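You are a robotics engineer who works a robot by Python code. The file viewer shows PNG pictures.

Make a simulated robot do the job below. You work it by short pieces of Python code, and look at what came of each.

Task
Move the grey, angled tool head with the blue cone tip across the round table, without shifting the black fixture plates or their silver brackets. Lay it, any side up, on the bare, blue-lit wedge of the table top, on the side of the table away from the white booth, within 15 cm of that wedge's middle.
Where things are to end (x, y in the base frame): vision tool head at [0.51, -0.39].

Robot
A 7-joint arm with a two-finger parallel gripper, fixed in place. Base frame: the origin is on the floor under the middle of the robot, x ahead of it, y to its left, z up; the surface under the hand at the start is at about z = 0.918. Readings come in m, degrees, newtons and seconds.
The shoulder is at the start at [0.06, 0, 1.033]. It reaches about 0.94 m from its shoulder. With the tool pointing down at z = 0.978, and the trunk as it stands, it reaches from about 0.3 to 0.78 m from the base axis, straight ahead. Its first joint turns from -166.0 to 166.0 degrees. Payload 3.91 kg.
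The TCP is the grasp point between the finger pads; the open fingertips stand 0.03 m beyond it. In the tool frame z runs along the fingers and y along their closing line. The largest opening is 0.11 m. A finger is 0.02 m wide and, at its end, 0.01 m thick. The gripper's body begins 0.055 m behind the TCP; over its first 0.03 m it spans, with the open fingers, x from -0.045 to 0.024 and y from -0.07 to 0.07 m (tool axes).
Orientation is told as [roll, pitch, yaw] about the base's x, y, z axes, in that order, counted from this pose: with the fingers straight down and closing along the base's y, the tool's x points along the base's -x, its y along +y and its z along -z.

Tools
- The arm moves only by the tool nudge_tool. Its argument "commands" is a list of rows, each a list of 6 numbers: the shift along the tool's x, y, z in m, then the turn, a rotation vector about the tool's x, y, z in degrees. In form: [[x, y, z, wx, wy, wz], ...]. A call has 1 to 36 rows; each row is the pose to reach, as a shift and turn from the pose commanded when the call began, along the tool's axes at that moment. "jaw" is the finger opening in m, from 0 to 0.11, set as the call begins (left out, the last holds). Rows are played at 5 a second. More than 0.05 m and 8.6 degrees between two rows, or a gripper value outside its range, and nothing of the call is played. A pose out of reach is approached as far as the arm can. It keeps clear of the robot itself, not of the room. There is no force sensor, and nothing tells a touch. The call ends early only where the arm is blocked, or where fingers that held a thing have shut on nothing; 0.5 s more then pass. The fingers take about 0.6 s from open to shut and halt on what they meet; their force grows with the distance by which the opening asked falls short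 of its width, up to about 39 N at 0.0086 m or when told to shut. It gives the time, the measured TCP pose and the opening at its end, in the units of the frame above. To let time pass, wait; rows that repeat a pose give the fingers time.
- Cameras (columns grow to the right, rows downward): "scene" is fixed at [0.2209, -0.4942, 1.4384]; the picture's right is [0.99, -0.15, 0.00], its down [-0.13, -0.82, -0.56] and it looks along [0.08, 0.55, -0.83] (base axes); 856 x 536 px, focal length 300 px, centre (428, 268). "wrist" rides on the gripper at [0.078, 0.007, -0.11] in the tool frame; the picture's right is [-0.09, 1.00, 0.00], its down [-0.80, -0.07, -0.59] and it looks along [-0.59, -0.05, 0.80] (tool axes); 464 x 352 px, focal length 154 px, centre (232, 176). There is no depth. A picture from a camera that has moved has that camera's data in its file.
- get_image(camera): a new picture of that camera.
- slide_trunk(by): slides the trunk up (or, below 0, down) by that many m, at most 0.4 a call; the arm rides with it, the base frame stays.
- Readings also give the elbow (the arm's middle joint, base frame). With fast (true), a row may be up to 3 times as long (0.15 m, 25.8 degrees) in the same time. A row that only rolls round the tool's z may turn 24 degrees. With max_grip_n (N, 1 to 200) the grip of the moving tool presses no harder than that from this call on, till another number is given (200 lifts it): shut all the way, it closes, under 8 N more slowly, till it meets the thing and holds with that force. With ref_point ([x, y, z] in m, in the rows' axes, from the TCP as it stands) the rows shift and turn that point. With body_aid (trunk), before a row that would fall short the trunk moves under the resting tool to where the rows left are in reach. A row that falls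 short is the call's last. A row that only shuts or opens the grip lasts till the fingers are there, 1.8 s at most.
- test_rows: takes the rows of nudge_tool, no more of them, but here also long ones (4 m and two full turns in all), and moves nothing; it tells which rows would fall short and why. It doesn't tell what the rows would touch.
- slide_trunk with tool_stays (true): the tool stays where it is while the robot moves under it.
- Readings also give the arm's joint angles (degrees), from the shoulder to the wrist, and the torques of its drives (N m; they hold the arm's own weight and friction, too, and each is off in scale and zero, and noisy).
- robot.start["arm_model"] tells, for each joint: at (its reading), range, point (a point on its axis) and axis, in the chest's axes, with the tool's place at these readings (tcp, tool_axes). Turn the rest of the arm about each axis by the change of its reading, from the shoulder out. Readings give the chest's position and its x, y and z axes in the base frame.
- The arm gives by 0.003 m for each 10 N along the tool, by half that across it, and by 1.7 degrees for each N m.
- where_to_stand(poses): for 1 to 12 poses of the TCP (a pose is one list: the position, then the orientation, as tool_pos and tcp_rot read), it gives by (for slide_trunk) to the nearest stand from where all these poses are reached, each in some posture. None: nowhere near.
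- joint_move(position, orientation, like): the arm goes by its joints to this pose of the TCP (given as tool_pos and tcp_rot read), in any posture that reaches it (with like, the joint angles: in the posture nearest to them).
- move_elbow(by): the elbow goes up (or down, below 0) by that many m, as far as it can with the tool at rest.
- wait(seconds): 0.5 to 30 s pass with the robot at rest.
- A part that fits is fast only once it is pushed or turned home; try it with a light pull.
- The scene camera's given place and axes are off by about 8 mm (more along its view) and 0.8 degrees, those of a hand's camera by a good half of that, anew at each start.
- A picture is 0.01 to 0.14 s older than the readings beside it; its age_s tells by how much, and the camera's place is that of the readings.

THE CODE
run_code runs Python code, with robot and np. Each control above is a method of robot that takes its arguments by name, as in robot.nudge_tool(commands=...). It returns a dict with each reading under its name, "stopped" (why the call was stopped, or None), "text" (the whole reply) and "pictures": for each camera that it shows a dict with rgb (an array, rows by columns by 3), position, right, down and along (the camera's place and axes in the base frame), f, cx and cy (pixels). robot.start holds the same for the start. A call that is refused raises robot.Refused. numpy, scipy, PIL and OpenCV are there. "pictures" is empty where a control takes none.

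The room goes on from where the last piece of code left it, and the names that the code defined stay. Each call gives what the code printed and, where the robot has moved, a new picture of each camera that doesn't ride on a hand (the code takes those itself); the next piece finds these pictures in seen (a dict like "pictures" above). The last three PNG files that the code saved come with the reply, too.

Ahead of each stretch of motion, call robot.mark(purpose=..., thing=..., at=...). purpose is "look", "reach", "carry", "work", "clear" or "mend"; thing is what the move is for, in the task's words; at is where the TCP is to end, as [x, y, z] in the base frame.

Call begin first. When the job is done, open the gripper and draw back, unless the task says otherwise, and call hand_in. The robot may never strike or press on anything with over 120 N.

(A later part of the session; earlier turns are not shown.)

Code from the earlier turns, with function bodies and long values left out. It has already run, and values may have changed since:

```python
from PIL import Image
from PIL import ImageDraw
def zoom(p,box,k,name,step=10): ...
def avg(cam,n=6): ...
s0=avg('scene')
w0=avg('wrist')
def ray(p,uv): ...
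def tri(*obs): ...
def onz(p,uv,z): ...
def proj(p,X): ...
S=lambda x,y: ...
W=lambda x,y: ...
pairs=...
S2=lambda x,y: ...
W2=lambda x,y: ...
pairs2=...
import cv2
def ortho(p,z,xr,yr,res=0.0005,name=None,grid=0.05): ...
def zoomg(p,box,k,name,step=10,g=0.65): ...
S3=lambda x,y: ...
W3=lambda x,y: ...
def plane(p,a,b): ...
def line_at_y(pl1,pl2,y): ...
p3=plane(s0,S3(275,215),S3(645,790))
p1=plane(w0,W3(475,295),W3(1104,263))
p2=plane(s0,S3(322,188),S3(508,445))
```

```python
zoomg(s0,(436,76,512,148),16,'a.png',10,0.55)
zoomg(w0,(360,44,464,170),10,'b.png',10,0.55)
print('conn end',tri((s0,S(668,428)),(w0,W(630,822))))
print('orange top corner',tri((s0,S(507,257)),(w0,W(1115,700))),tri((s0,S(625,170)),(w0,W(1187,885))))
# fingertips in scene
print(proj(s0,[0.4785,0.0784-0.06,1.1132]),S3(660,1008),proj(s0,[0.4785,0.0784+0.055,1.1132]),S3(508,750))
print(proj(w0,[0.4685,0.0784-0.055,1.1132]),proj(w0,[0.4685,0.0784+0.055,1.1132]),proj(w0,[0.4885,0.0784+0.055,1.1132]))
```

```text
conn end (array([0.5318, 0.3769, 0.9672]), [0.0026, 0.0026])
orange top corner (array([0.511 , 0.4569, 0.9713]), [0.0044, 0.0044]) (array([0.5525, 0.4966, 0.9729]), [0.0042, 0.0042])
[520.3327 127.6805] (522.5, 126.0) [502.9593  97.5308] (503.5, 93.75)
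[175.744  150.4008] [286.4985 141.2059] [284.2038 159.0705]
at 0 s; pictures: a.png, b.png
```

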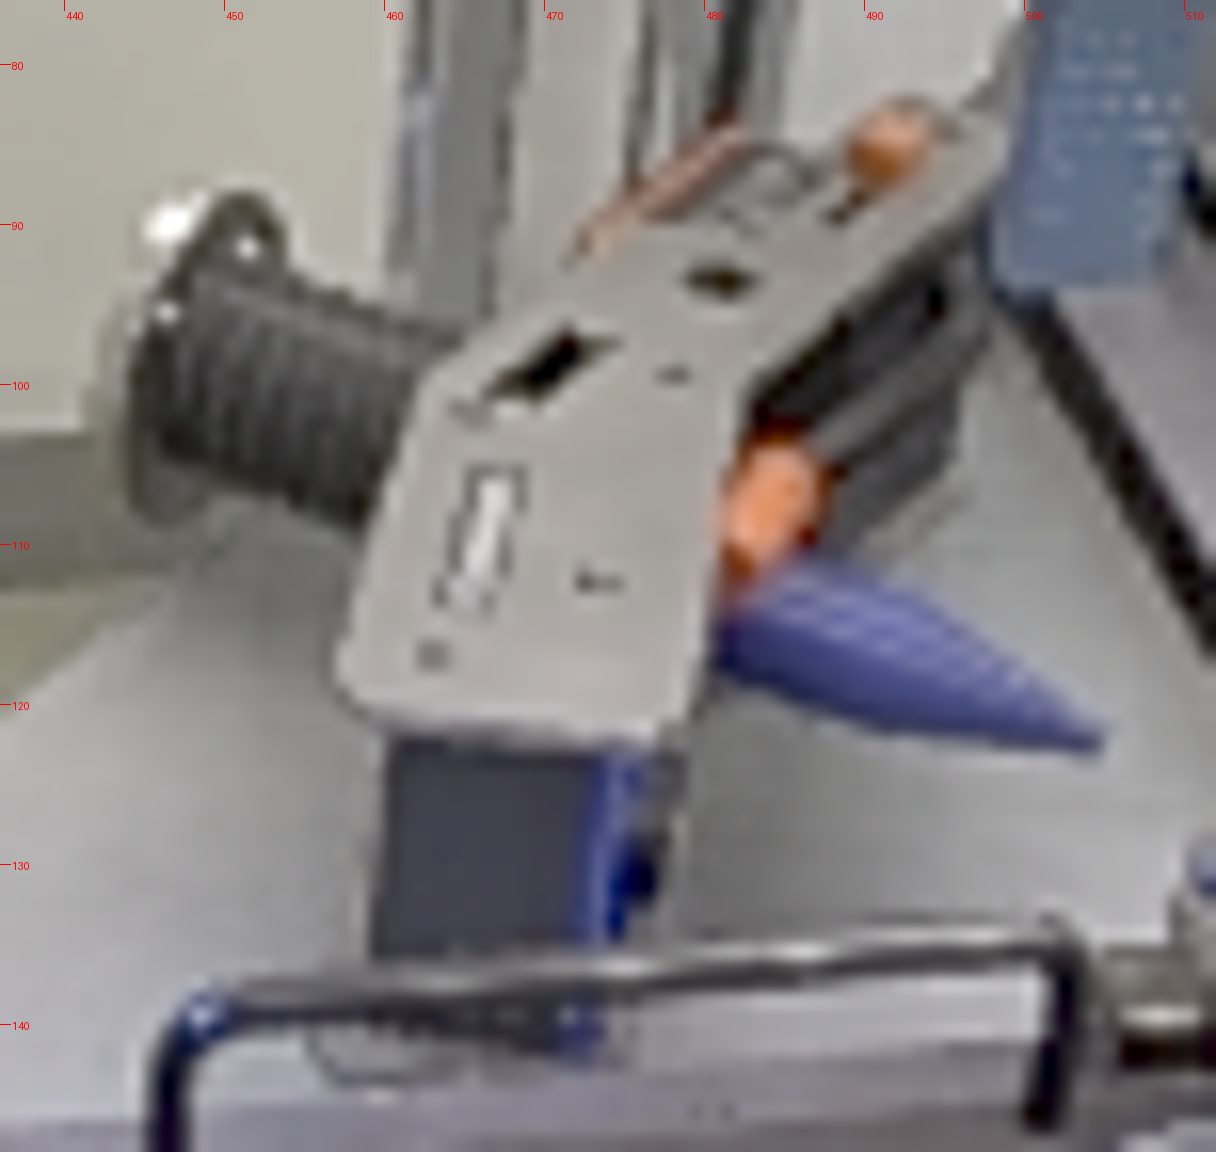

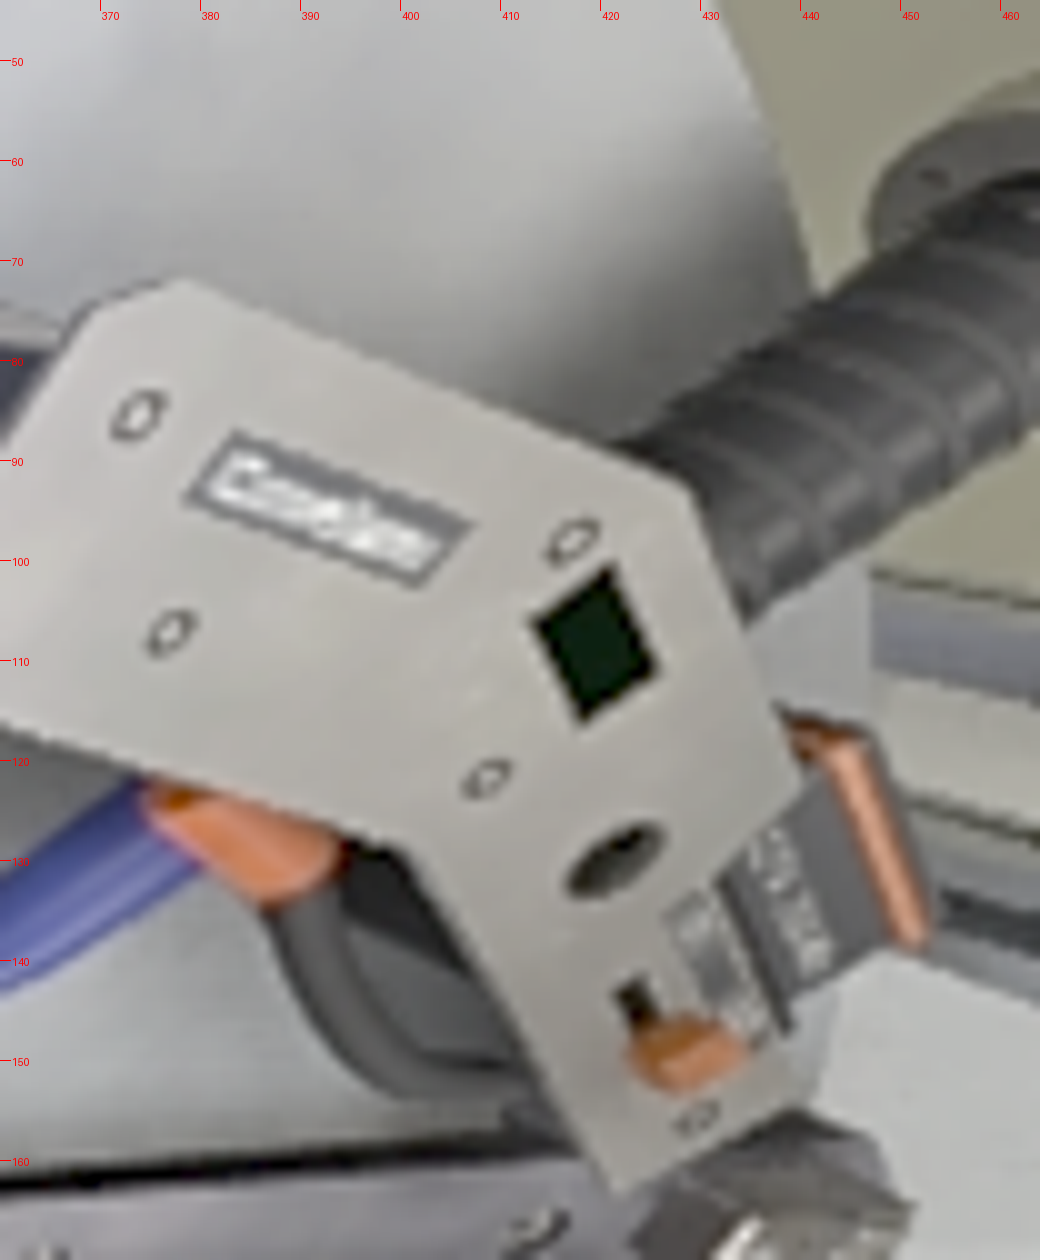

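```python
from scipy.spatial.transform import Rotation as Rot, Slerp
R0=np.diag([-1.,1,-1])
def RR(rpy): return Rot.from_euler('xyz',rpy,degrees=True).as_matrix()@R0
cmd={'p':np.array(robot.start['tool_pos']),'R':RR(robot.start['tcp_rot'])}
def torows(poses):
    return [list(map(float,np.r_[cmd['R'].T@(p-cmd['p']),Rot.from_matrix(cmd['R'].T@R).as_rotvec(degrees=True)])) for p,R in poses]
def line(p,rpy,n):
    R=RR(rpy);sl=Slerp([0,1],Rot.from_matrix([cmd['R'],R]))
    t=np.arange(1,n+1)/n;s=np.clip(0.5-0.5*np.cos(np.pi*t),0,1)
    return [(cmd['p']+(np.array(p)-cmd['p'])*a,sl(a).as_matrix()) for a in s]
def play(poses,**kw):
    r=robot.nudge_tool(commands=torows(poses),**kw)
    cmd['p'],cmd['R']=poses[-1][0].copy(),poses[-1][1].copy()
    print(r['text']);return r
P=line([0.478,0.385,1.07],[0,0,48],15)
print(robot.test_rows(commands=torows(P))['text'])
print(robot.where_to_stand(poses=[[0.51,0.41,0.98,0,0,48],[0.51,-0.39,0.98,0,0,48],[0.51,-0.39,0.98,0,0,-42],[0.51,-0.39,0.98,0,0,138]])['text'])
robot.mark(purpose='reach',thing='grey, angled tool head with the blue cone tip',at=[0.505,0.40,0.985])
r=play(P)
w1=avg('wrist');s1=avg('scene')
zoomg(w1,(0,0,464,352),3,'a.png',20,0.8)
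zoomg(s1,(420,0,600,160),7,'b.png',10,0.8)
```

```text
every row is in reach
by: 0.1
t: 3.4
tool_pos: [0.4798, 0.3867, 1.0692]
tcp_rot: [0.0, 0.2, 47.9]
finger_gap: 0.1098
joint angles: [-28.9, 31.7, 21.6, 76.7, -11.7, 74.0, 2.9]
joint torques: [-1.58, -13.36, 2.04, -6.78, -0.16, -0.02, 0.15]
elbow: [0.2551, 0.1213, 1.3385]
joints allow a turn about the tool's z of: [190.0, -200.0]
trunk travel left (down, up): [-0.478, 0.132]
chest position: [-0.0007, 0.0005, 1.0332]
chest axes: [[1.0, 0.0, -0.0002], [0.0, 1.0, -0.0004], [0.0002, 0.0004, 1.0]]
at 3 s; pictures: scene, a.png, b.png
```

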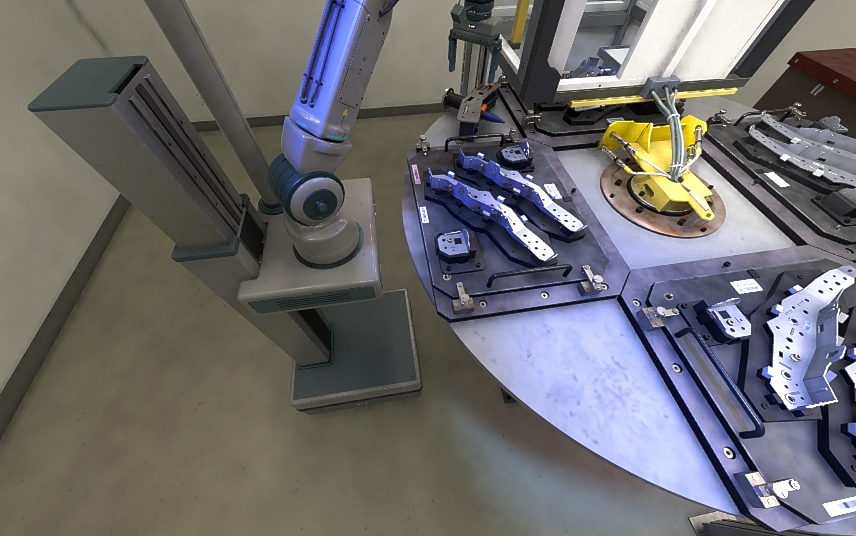

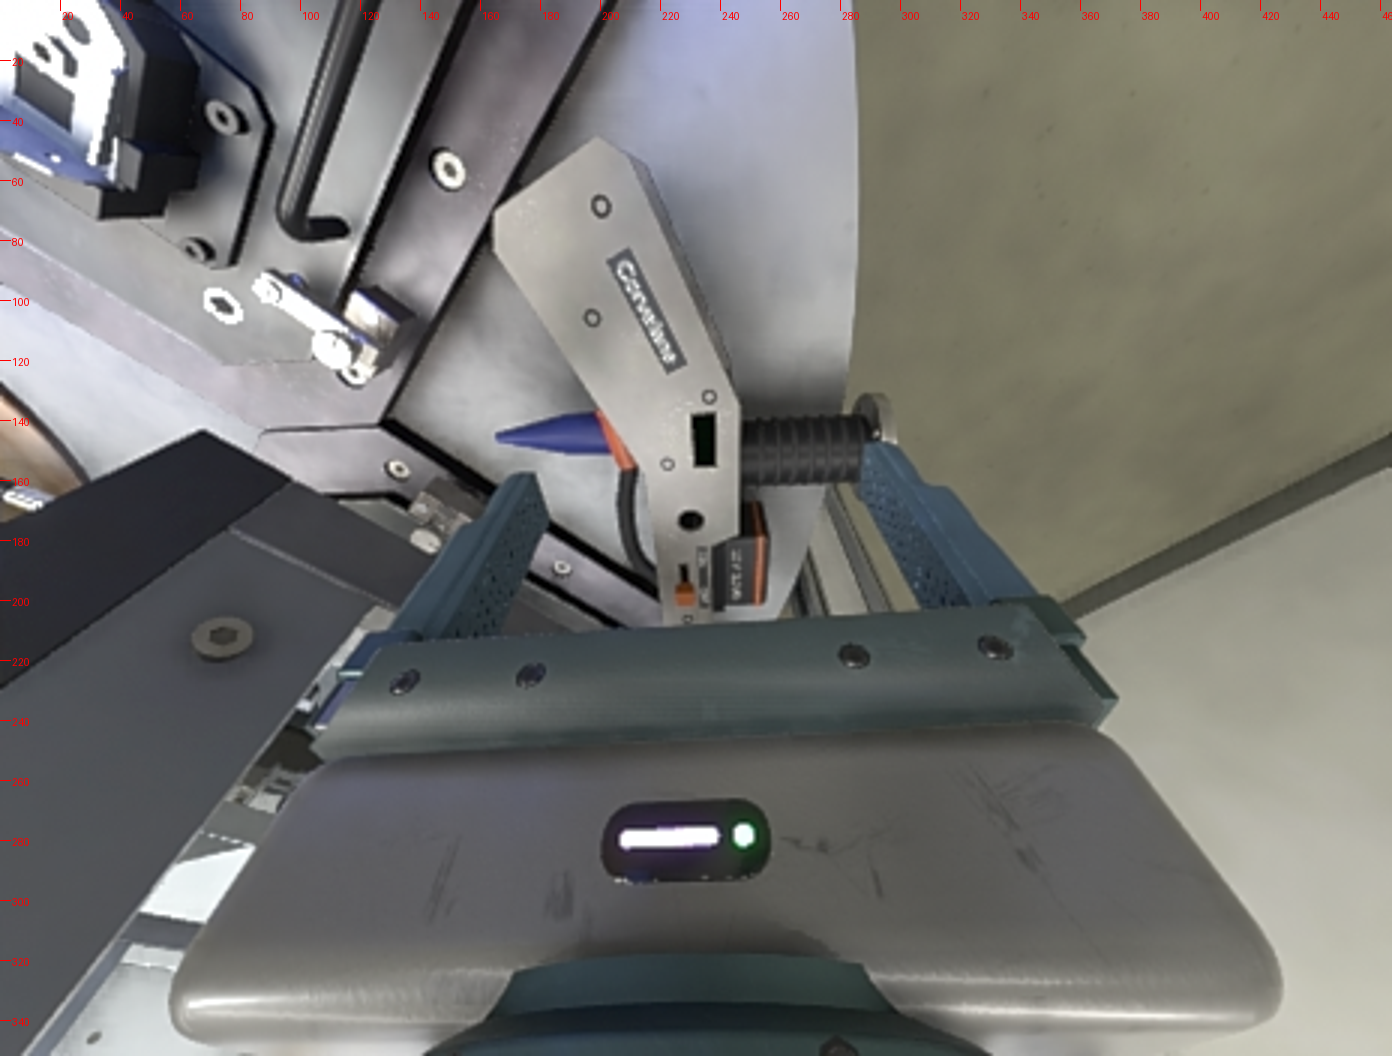

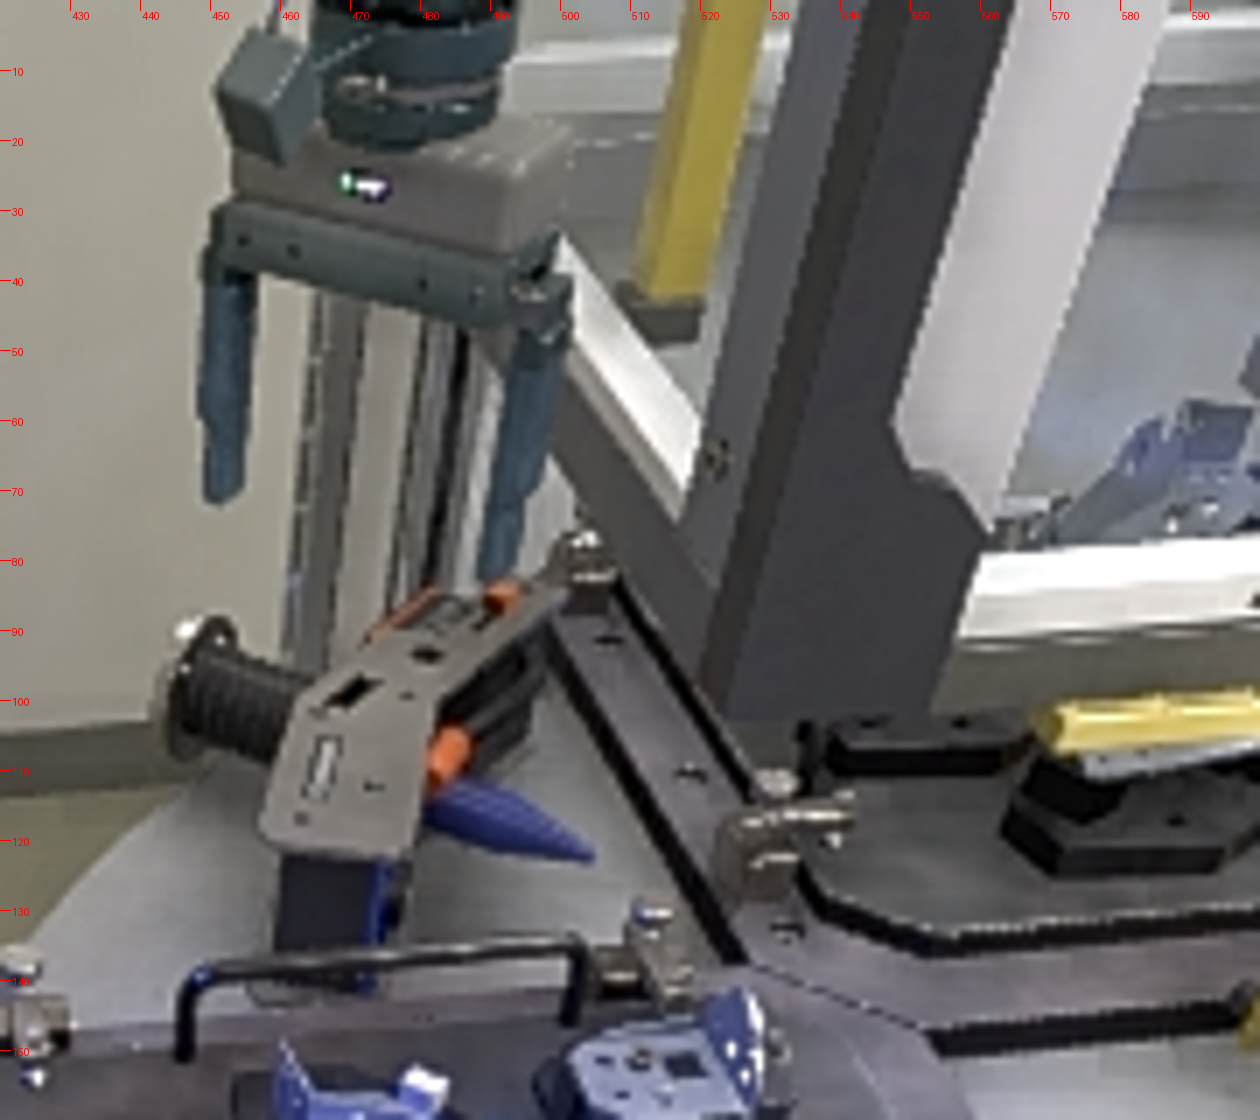

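```python
zoomg(w1,(150,40,310,215),7,'a.png',10,0.7)
zoomg(w1,(0,0,220,230),6,'b.png',10,0.8)
zoomg(w0,(230,0,464,230),6,'c.png',10,0.8)
```

```text
at 3 s; pictures: a.png, b.png, c.png
```

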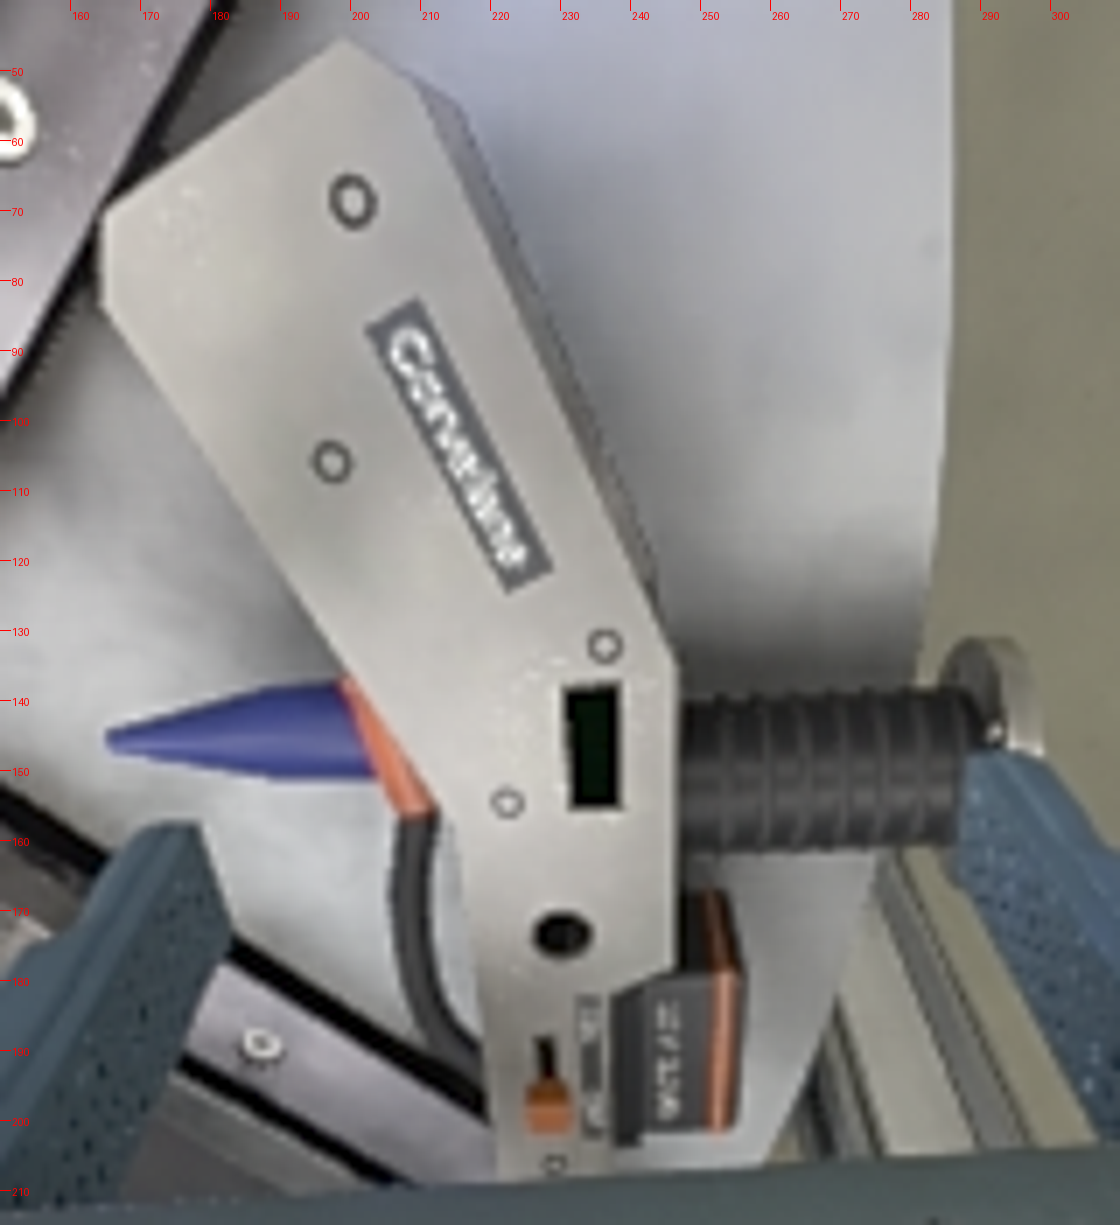

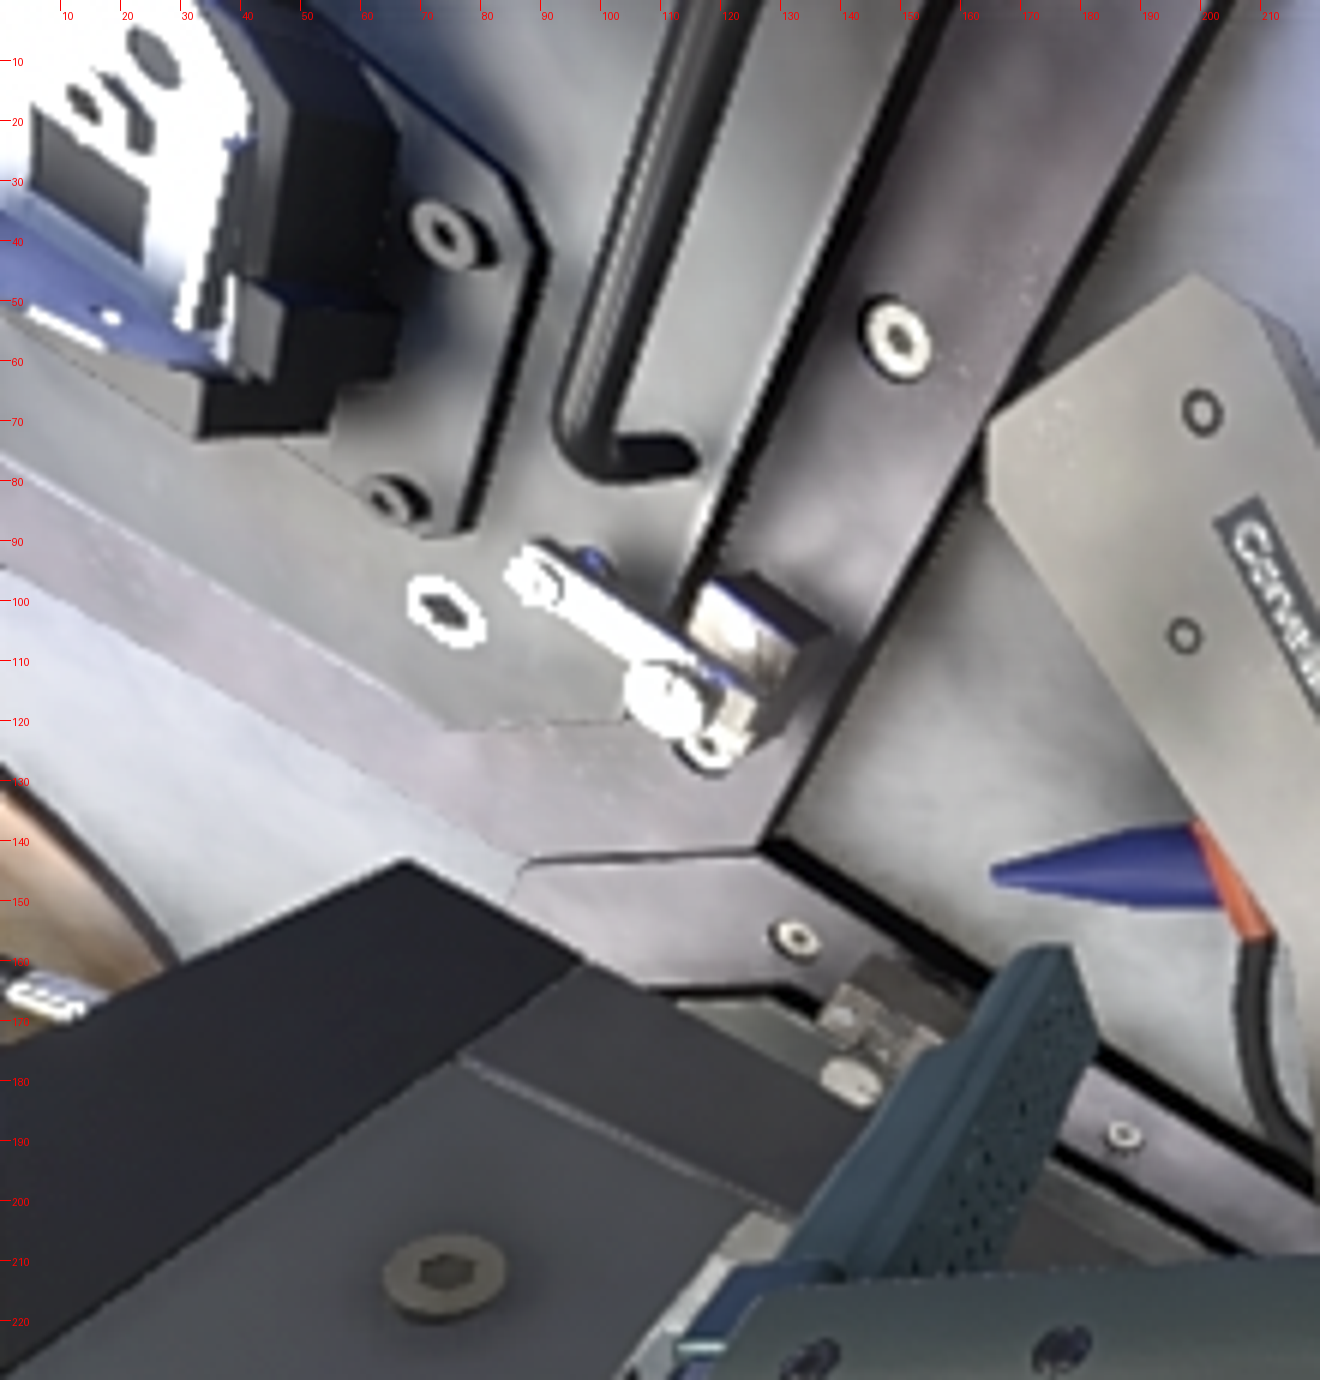

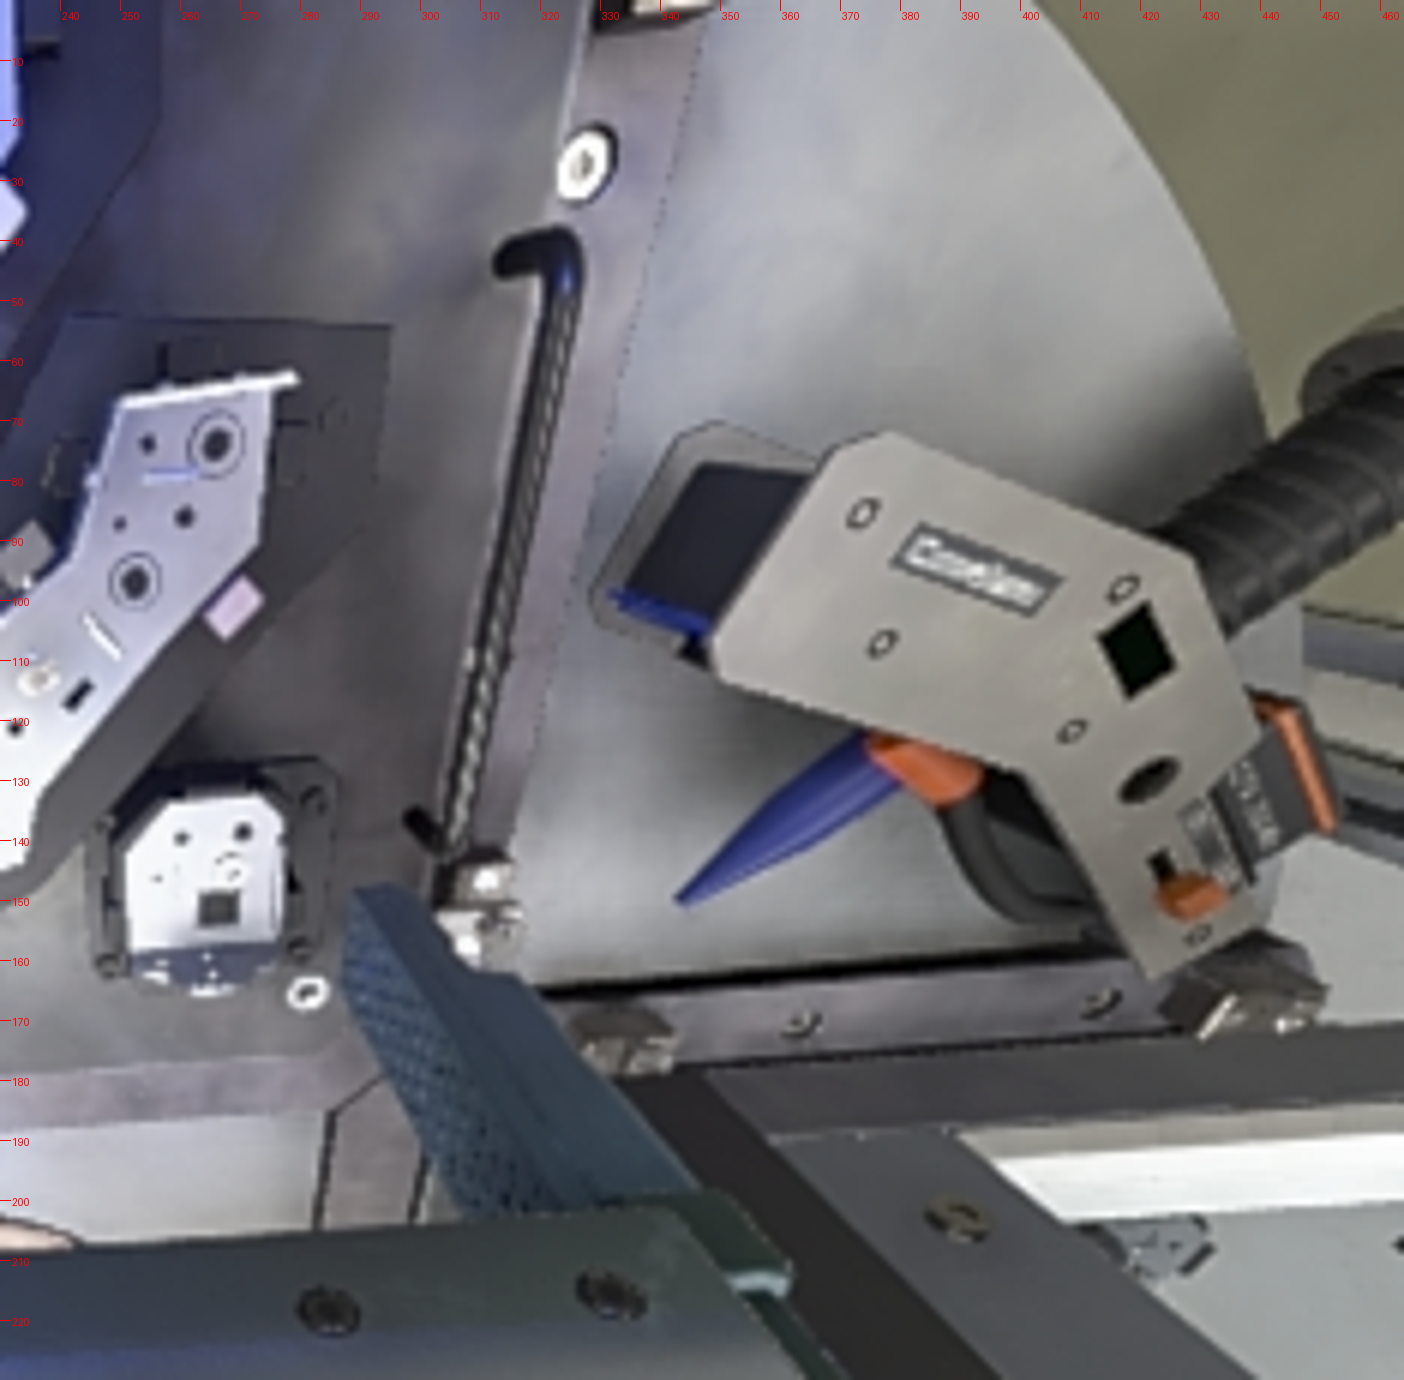

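```python
from scipy.optimize import least_squares
A=lambda x,y:(150+x/7,40+y/7)
B=lambda x,y:(x/6,y/6)
C=lambda x,y:(230+x/6,y/6)
S4=lambda x,y:(420+x/7,y/7)
tcp={'w0':(np.array(robot.start['tool_pos']),RR(robot.start['tcp_rot'])),'w1':(np.array(r['tool_pos']),RR(r['tcp_rot']))}
raw={'s':s0,'w0':w0,'w1':w1}
obs={}
for k,(a,b) in {**pairs,**pairs2}.items():
    if k not in('boltA','boltB','botcorner','inner','handlefoot','handlefoot2'): obs[k]={'s':a,'w0':b}
for k,v in {'screw1':A(353,201),'screw2':A(331,462),'screw3':A(605,646),'screw4':A(507,803),'sq':A(594,748),'round':A(562,935),'knob':A(549,1110),'tip':A(106,740),'label':A(462,455),'outer':A(679,657)}.items(): obs[k]['w1']=v
obs['screw5']={'w0':W(986,1043),'w1':A(555,1165)}
obs['inner']={'w0':W(730,798),'w1':A(455,832)}
obs['c1']={'w0':W(527,287),'w1':A(412,85)}
obs['c2']={'w0':W(440,320),'w1':A(343,38)}
obs['c3']={'w0':W(258,600),'w1':A(103,215)}
obs['c4']={'w0':W(273,658),'w1':A(103,305)}
obs['bush']={'w0':C(307,993),'w1':B(446,611)}
obs['bolt1']={'w0':C(313,798),'w1':B(444,235)}
obs['bolt2']={'w0':C(300,948),'w1':B(388,503)}
obs['brass']={'w0':C(958,1220),'w1':B(445,1272),'s':S4(716,458)}
obs['basescrew']={'w0':C(800,1023),'w1':B(1123,1135),'s':S4(690,771)}
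obs['post']={'w0':C(705,1067),'w1':B(584,961),'s':S4(697,685)}
obs['post2']={'w1':B(406,858),'s':S4(718,720)}
obs['joint']={'w0':C(333,1110),'w1':B(524,864),'s':S4(928,1033)}
obs['otop1']={'w0':W(1115,700),'w1':A(727,975),'s':S(507,257)}
obs['otop2']={'w0':W(1187,885),'w1':A(719,1130),'s':S(625,170)}
obs['conn']={'w0':W(625,820),'w1':A(417,808),'s':S(668,428)}
obs['wedge1']={'w1':B(778,835),'s':S4(730,958)}
def fix(p,x,Rt=None):
    q=dict(p)
    if Rt is None: dR=Rot.from_rotvec(x[3:6]).as_matrix();dp=x[:3]
    else: dR=Rot.from_rotvec(Rt@x[9:12]).as_matrix();dp=Rt@x[6:9]
    q['position']=p['position']+dp
    for k in('right','down','along'): q[k]=dR@p[k]
    return q
def cams(x): return {k:fix(p,x,tcp[k][1] if k in tcp else None) for k,p in raw.items()}
tp=lambda k,v:tcp[k][0]+tcp[k][1]@np.array(v)
known=[('w1',tp('w1',[.01,-.055,.03]),B(1070,944),1.),('w1',tp('w1',[-.01,-.055,.03]),B(1100,1040),1.5),('w0',tp('w0',[.01,.055,.03]),C(353,889),1.),('w0',tp('w0',[-.01,.055,.03]),C(341,985),1.5),
('s',tp('w0',[0,-.065,.03]),S3(660,1012),1.),('s',tp('w0',[0,.055,.03]),S3(508,752),1.),('s',tp('w1',[.01,.055,.03]),S4(225,503),1.)]
def BA():
    names=list(obs)
    X0=np.concatenate([tri(*[(raw[c],uv) for c,uv in obs[k].items()])[0] for k in names])
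    def res(x):
        cs=cams(x);o=[x[:3]/.007,x[3:6]/np.radians(.6),x[6:9]/.004,x[9:12]/np.radians(.4)]
        for i,k in enumerate(names):
            for c,uv in obs[k].items(): o.append((proj(cs[c],x[12+3*i:15+3*i])-uv)/.4)
        for c,X,uv,sg in known: o.append((proj(cs[c],X)-uv)/sg)
        return np.concatenate(o)
    so=least_squares(res,np.r_[np.zeros(12),X0],loss='soft_l1',x_scale=.01)
    print(so.x[:12],so.cost)
    pts={k:so.x[12+3*i:15+3*i] for i,k in enumerate(names)};cs=cams(so.x)
    for k in names: print(k,pts[k],[round(float(np.linalg.norm(proj(cs[c],pts[k])-uv)),1) for c,uv in obs[k].items()])
    for c,X,uv,sg in known: print(proj(cs[c],X)-uv)
    return so.x[:12],pts,cs
cal,pts,cs=BA()
```

```text
[ 0.0008  0.0095 -0.0091 -0.0048 -0.0024 -0.0043  0.0054 -0.0005  0.0035  0.0011 -0.0025  0.0016] 28.886836182104524
screw1 [0.4475 0.307  0.9688] [0.3, 0.2, 0.1]
screw2 [0.4816 0.3269 0.9689] [0.1, 0.1, 0.0]
screw3 [0.4728 0.3865 0.9688] [0.1, 0.2, 0.1]
screw4 [0.5126 0.3952 0.9685] [0.1, 0.1, 0.0]
sq [0.49   0.3998 0.9693] [0.3, 0.1, 0.1]
round [0.5303 0.4276 0.9689] [0.2, 0.1, 0.0]
knob [0.571  0.4601 0.9751] [0.1, 0.1, 0.1]
tip [0.5816 0.3228 0.9333] [0.3, 0.2, 0.3]
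label [0.4643 0.3435 0.9693] [0.3, 0.1, 0.2]
outer [0.4649 0.3984 0.9697] [0.3, 0.6, 0.7]
sqA [ 0.3423 -0.1176  0.9595] [0.1, 0.1]
sqB [0.5543 0.1442 0.9592] [0.2, 0.2]
hole1 [ 0.4811 -0.1235  0.9572] [0.0, 0.0]
hole2 [ 0.4894 -0.1612  0.9625] [0.1, 0.2]
hole3 [ 0.4962 -0.181   0.965 ] [0.1, 0.1]
pink [0.4565 0.1437 0.9629] [0.1, 0.1]
pink2 [0.3691 0.0833 0.9631] [0.3, 0.1]
wedge [ 0.6315 -0.2694  0.9117] [0.1, 0.2]
pin [0.6644 0.0215 0.9273] [0.1, 0.2]
lab [0.611  0.0231 0.9281] [0.0, 0.0]
patch [ 0.6335 -0.0094  0.9295] [0.0, 0.0]
screw5 [0.5903 0.4797 0.9687] [0.0, 0.0]
inner [0.5266 0.392  0.9662] [0.5, 0.3]
c1 [0.4295 0.3053 0.9694] [0.2, 0.1]
c2 [0.4326 0.294  0.9672] [0.4, 0.2]
c3 [0.4763 0.2787 0.968 ] [0.1, 0.1]
c4 [0.4873 0.2849 0.9687] [0.0, 0.0]
bush [0.6138 0.1885 0.9274] [0.1, 0.0]
bolt1 [0.528  0.1794 0.939 ] [1.3, 0.2]
bolt2 [0.5878 0.1805 0.939 ] [1.0, 0.2]
brass [0.5832 0.3009 1.0916] [0.9, 0.5, 0.4]
basescrew [0.6575 0.4105 0.9153] [0.3, 0.2, 0.3]
post [0.5854 0.2784 1.0285] [0.8, 0.3, 1.3]
post2 [0.5851 0.2493 1.0277] [0.2, 0.4]
joint [0.6935 0.2134 0.9105] [0.2, 0.1, 0.2]
otop1 [0.5178 0.475  0.9527] [0.3, 0.6, 0.5]
otop2 [0.559  0.5156 0.9545] [1.0, 0.3, 0.4]
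conn [0.5349 0.3854 0.9532] [0.1, 0.0, 0.3]
wedge1 [0.6264 0.2691 0.9153] [0.2, 0.3]
[0.3345 0.2874]
[0.71   0.1377]
[-1.1484 -0.9451]
[-1.4865  0.4138]
[-0.5316 -0.6066]
[-0.4931 -0.2926]
[-0.2869  0.0016]
at 3 s; pictures: none, as the robot has not moved
```

```python
def br(p,g=.7):
    q=dict(p);q['rgb']=(255*(p['rgb']/255.)**g).astype(np.uint8);return q
ortho(br(cs['w1']),0.969,(0.35,0.66),(0.24,0.55),0.0003,'a.png',0.02)
ortho(br(cs['w1']),0.934,(0.35,0.66),(0.24,0.55),0.0003,'b.png',0.02)
ortho(br(cs['w0']),0.934,(0.35,0.66),(0.24,0.55),0.0003,'c.png',0.02)
for z in (.895,.9,.905): print(z,onz(cs['w0'],W(268,270),z),onz(cs['w0'],W(208,295),z),onz(cs['w1'],A(460,105),z))
print(onz(cs['w0'],W(915,1112),.969),onz(cs['w0'],W(1080,745),.969))
```

```text
0.895 [0.4297 0.3075 0.895 ] [0.4331 0.2964 0.895 ] [0.4292 0.3057 0.895 ]
0.9 [0.4292 0.3044 0.9   ] [0.4326 0.2934 0.9   ] [0.4291 0.3061 0.9   ]
0.905 [0.4288 0.3013 0.905 ] [0.4321 0.2905 0.905 ] [0.4289 0.3066 0.905 ]
[0.6085 0.475  0.969 ] [0.5194 0.4525 0.969 ]
at 3 s; pictures: a.png, b.png, c.png
```

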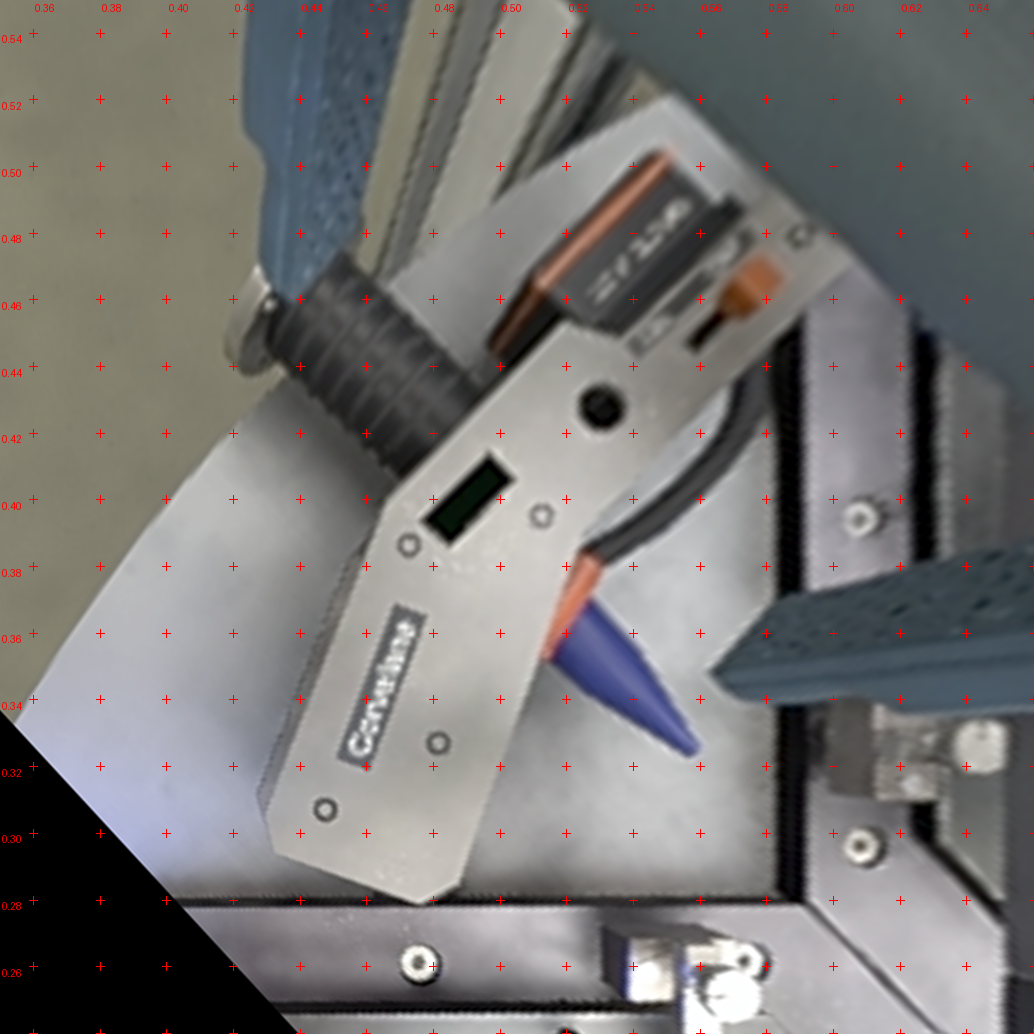

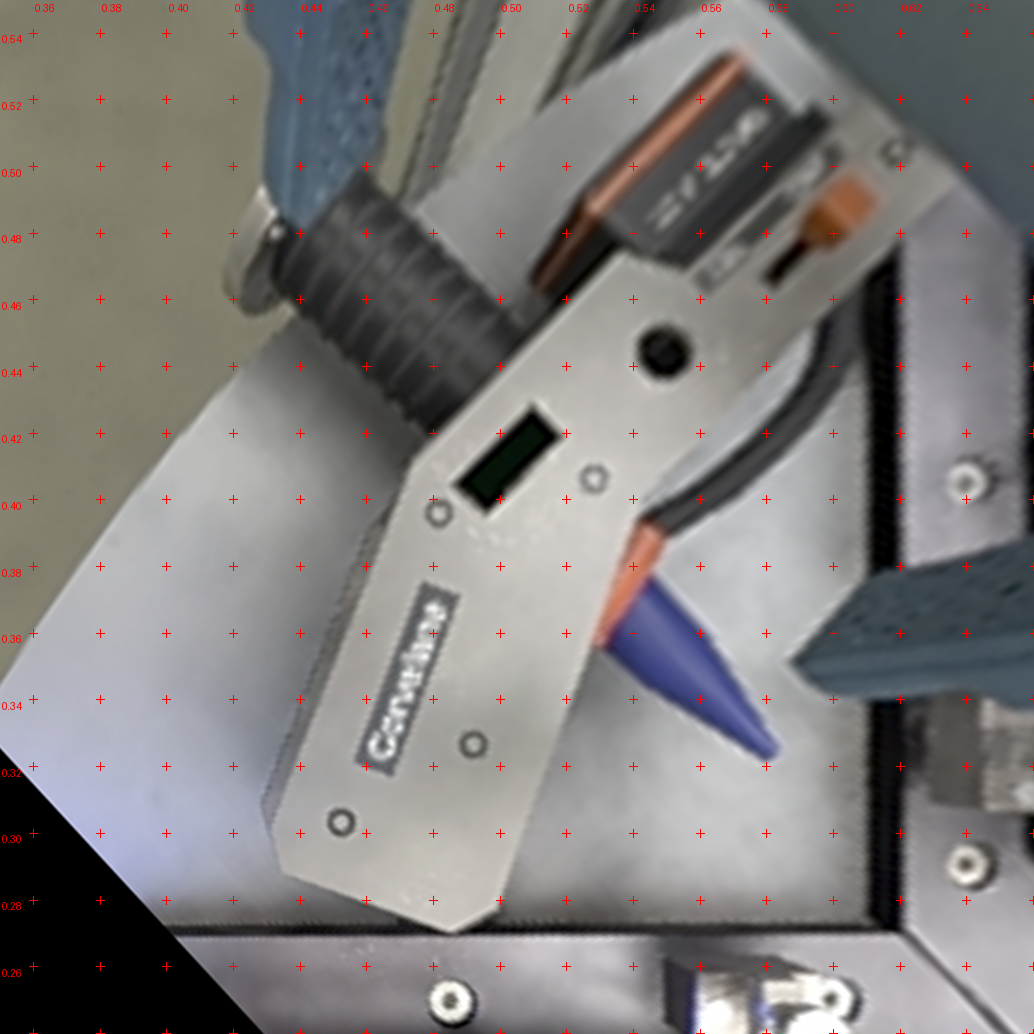

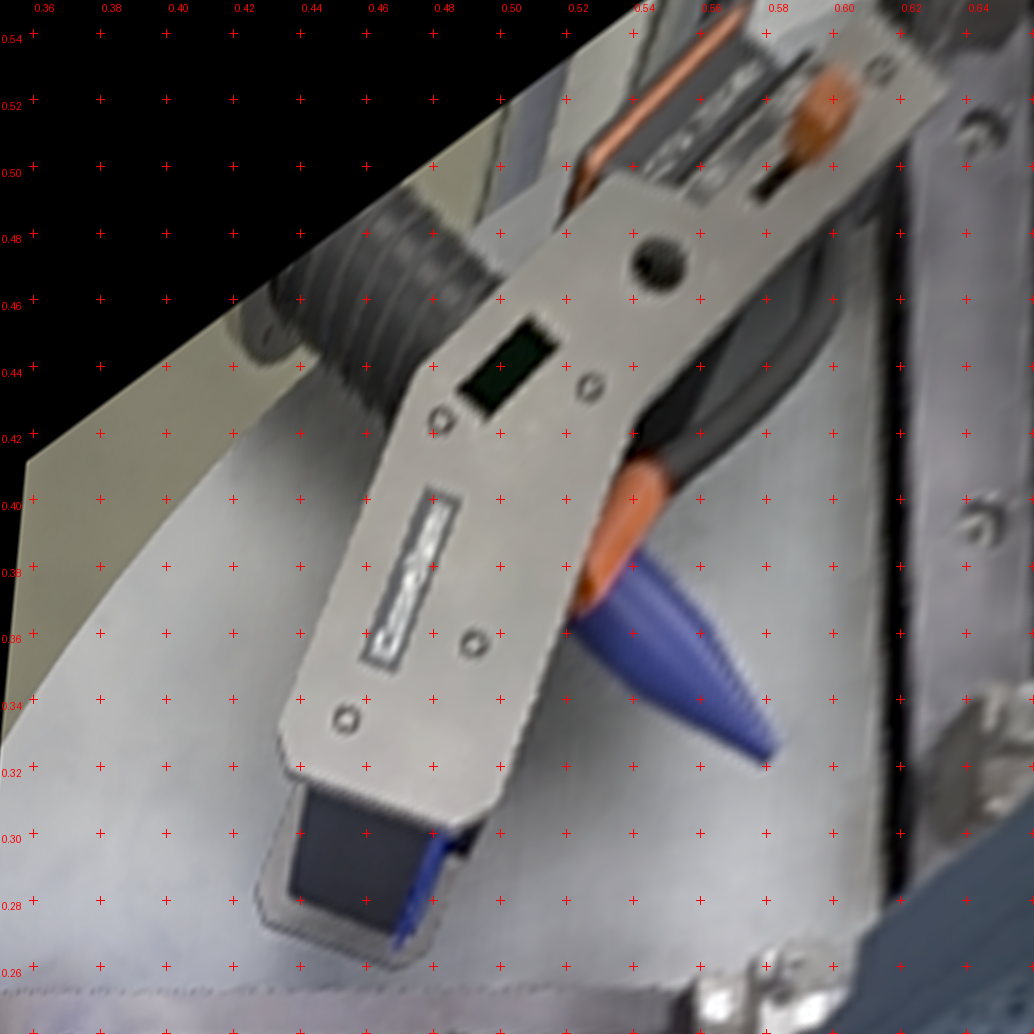

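```python
uv2xy=lambda u,v:np.array([(u-v),(u+v)])/2**.5
xy2uv=lambda p:np.r_[np.array([p[0]+p[1],p[1]-p[0]])/2**.5,p[2:]]
off=np.array(r['tool_pos'])-cmd['p'];print(off)
cmd['p']=np.array(r['tool_pos']);cmd['R']=RR([0,0.1,47.95])
g=uv2xy(0.657,-0.031);print(g)
P=line([*g,1.015],[0,0,-45],9)
print(np.array(torows(P)))
print(robot.test_rows(commands=torows(P))['text'])
def line2(p,rpy,n,ramp=2):
    R=RR(rpy);sl=Slerp([0,1],Rot.from_matrix([cmd['R'],R]))
    w=np.array([min(1,(i+1)/(ramp+.5),(n-i)/(ramp+.5)) for i in range(n)]);s=np.clip(np.cumsum(w)/w.sum(),0,1)
    return [(cmd['p']+(np.array(p)-cmd['p'])*a,sl(a).as_matrix()) for a in s]
P=line2([*g,1.015],[0,0,-45],13)
print(np.diff(np.array(torows(P))[:,5]))
robot.mark(purpose='reach',thing='grey, angled tool head with the blue cone tip',at=[float(g[0]),float(g[1]),0.937])
r=play(P,jaw=0.054)
w2=avg('wrist');s2=avg('scene')
tcp['w2']=(np.array(r['tool_pos']),RR(r['tcp_rot']));raw['w2']=w2
zoomg(w2,(0,0,464,352),3,'a.png',20,0.7)
zoomg(w2,(120,20,340,230),6,'b.png',10,0.6)
```

```text
[ 0.0018  0.0017 -0.0008]
[0.4865 0.4426]
[[-0.0014  0.001   0.0016 -0.0024 -0.0023  2.8028]
 [-0.0054  0.0038  0.0063 -0.0095 -0.009  10.8731]
 [-0.0115  0.0081  0.0135 -0.0203 -0.0193 23.2375]
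 [-0.0191  0.0134  0.0224 -0.0335 -0.0318 38.4047]
 [-0.0271  0.0191  0.0318 -0.0476 -0.0452 54.5453]
 [-0.0346  0.0244  0.0406 -0.0608 -0.0578 69.7125]
 [-0.0407  0.0287  0.0478 -0.0716 -0.068  82.0769]
 [-0.0447  0.0315  0.0525 -0.0787 -0.0747 90.1472]
 [-0.0461  0.0325  0.0541 -0.0811 -0.077  92.95  ]]
every row is in reach
[6.5228 8.1535 8.1535 8.1535 8.1535 8.1535 8.1535 8.1535 8.1535 8.1535 6.5228 3.2614]
t: 6.5
tool_pos: [0.4858, 0.4422, 1.0172]
tcp_rot: [0.2, -0.3, -45.0]
finger_gap: 0.0543
joint angles: [-45.5, 39.4, 1.1, 70.0, -1.1, 70.4, 91.8]
joint torques: [-1.25, -15.43, -0.22, -6.48, -0.23, -0.08, 0.08]
elbow: [0.2513, 0.1961, 1.2992]
joints allow a turn about the tool's z of: [90.0, -290.0]
trunk travel left (down, up): [-0.478, 0.132]
chest position: [-0.001, 0.0002, 1.0332]
chest axes: [[1.0, 0.0, 0.0001], [0.0, 1.0, -0.0001], [-0.0001, 0.0001, 1.0]]
at 7 s; pictures: scene, a.png, b.png
```

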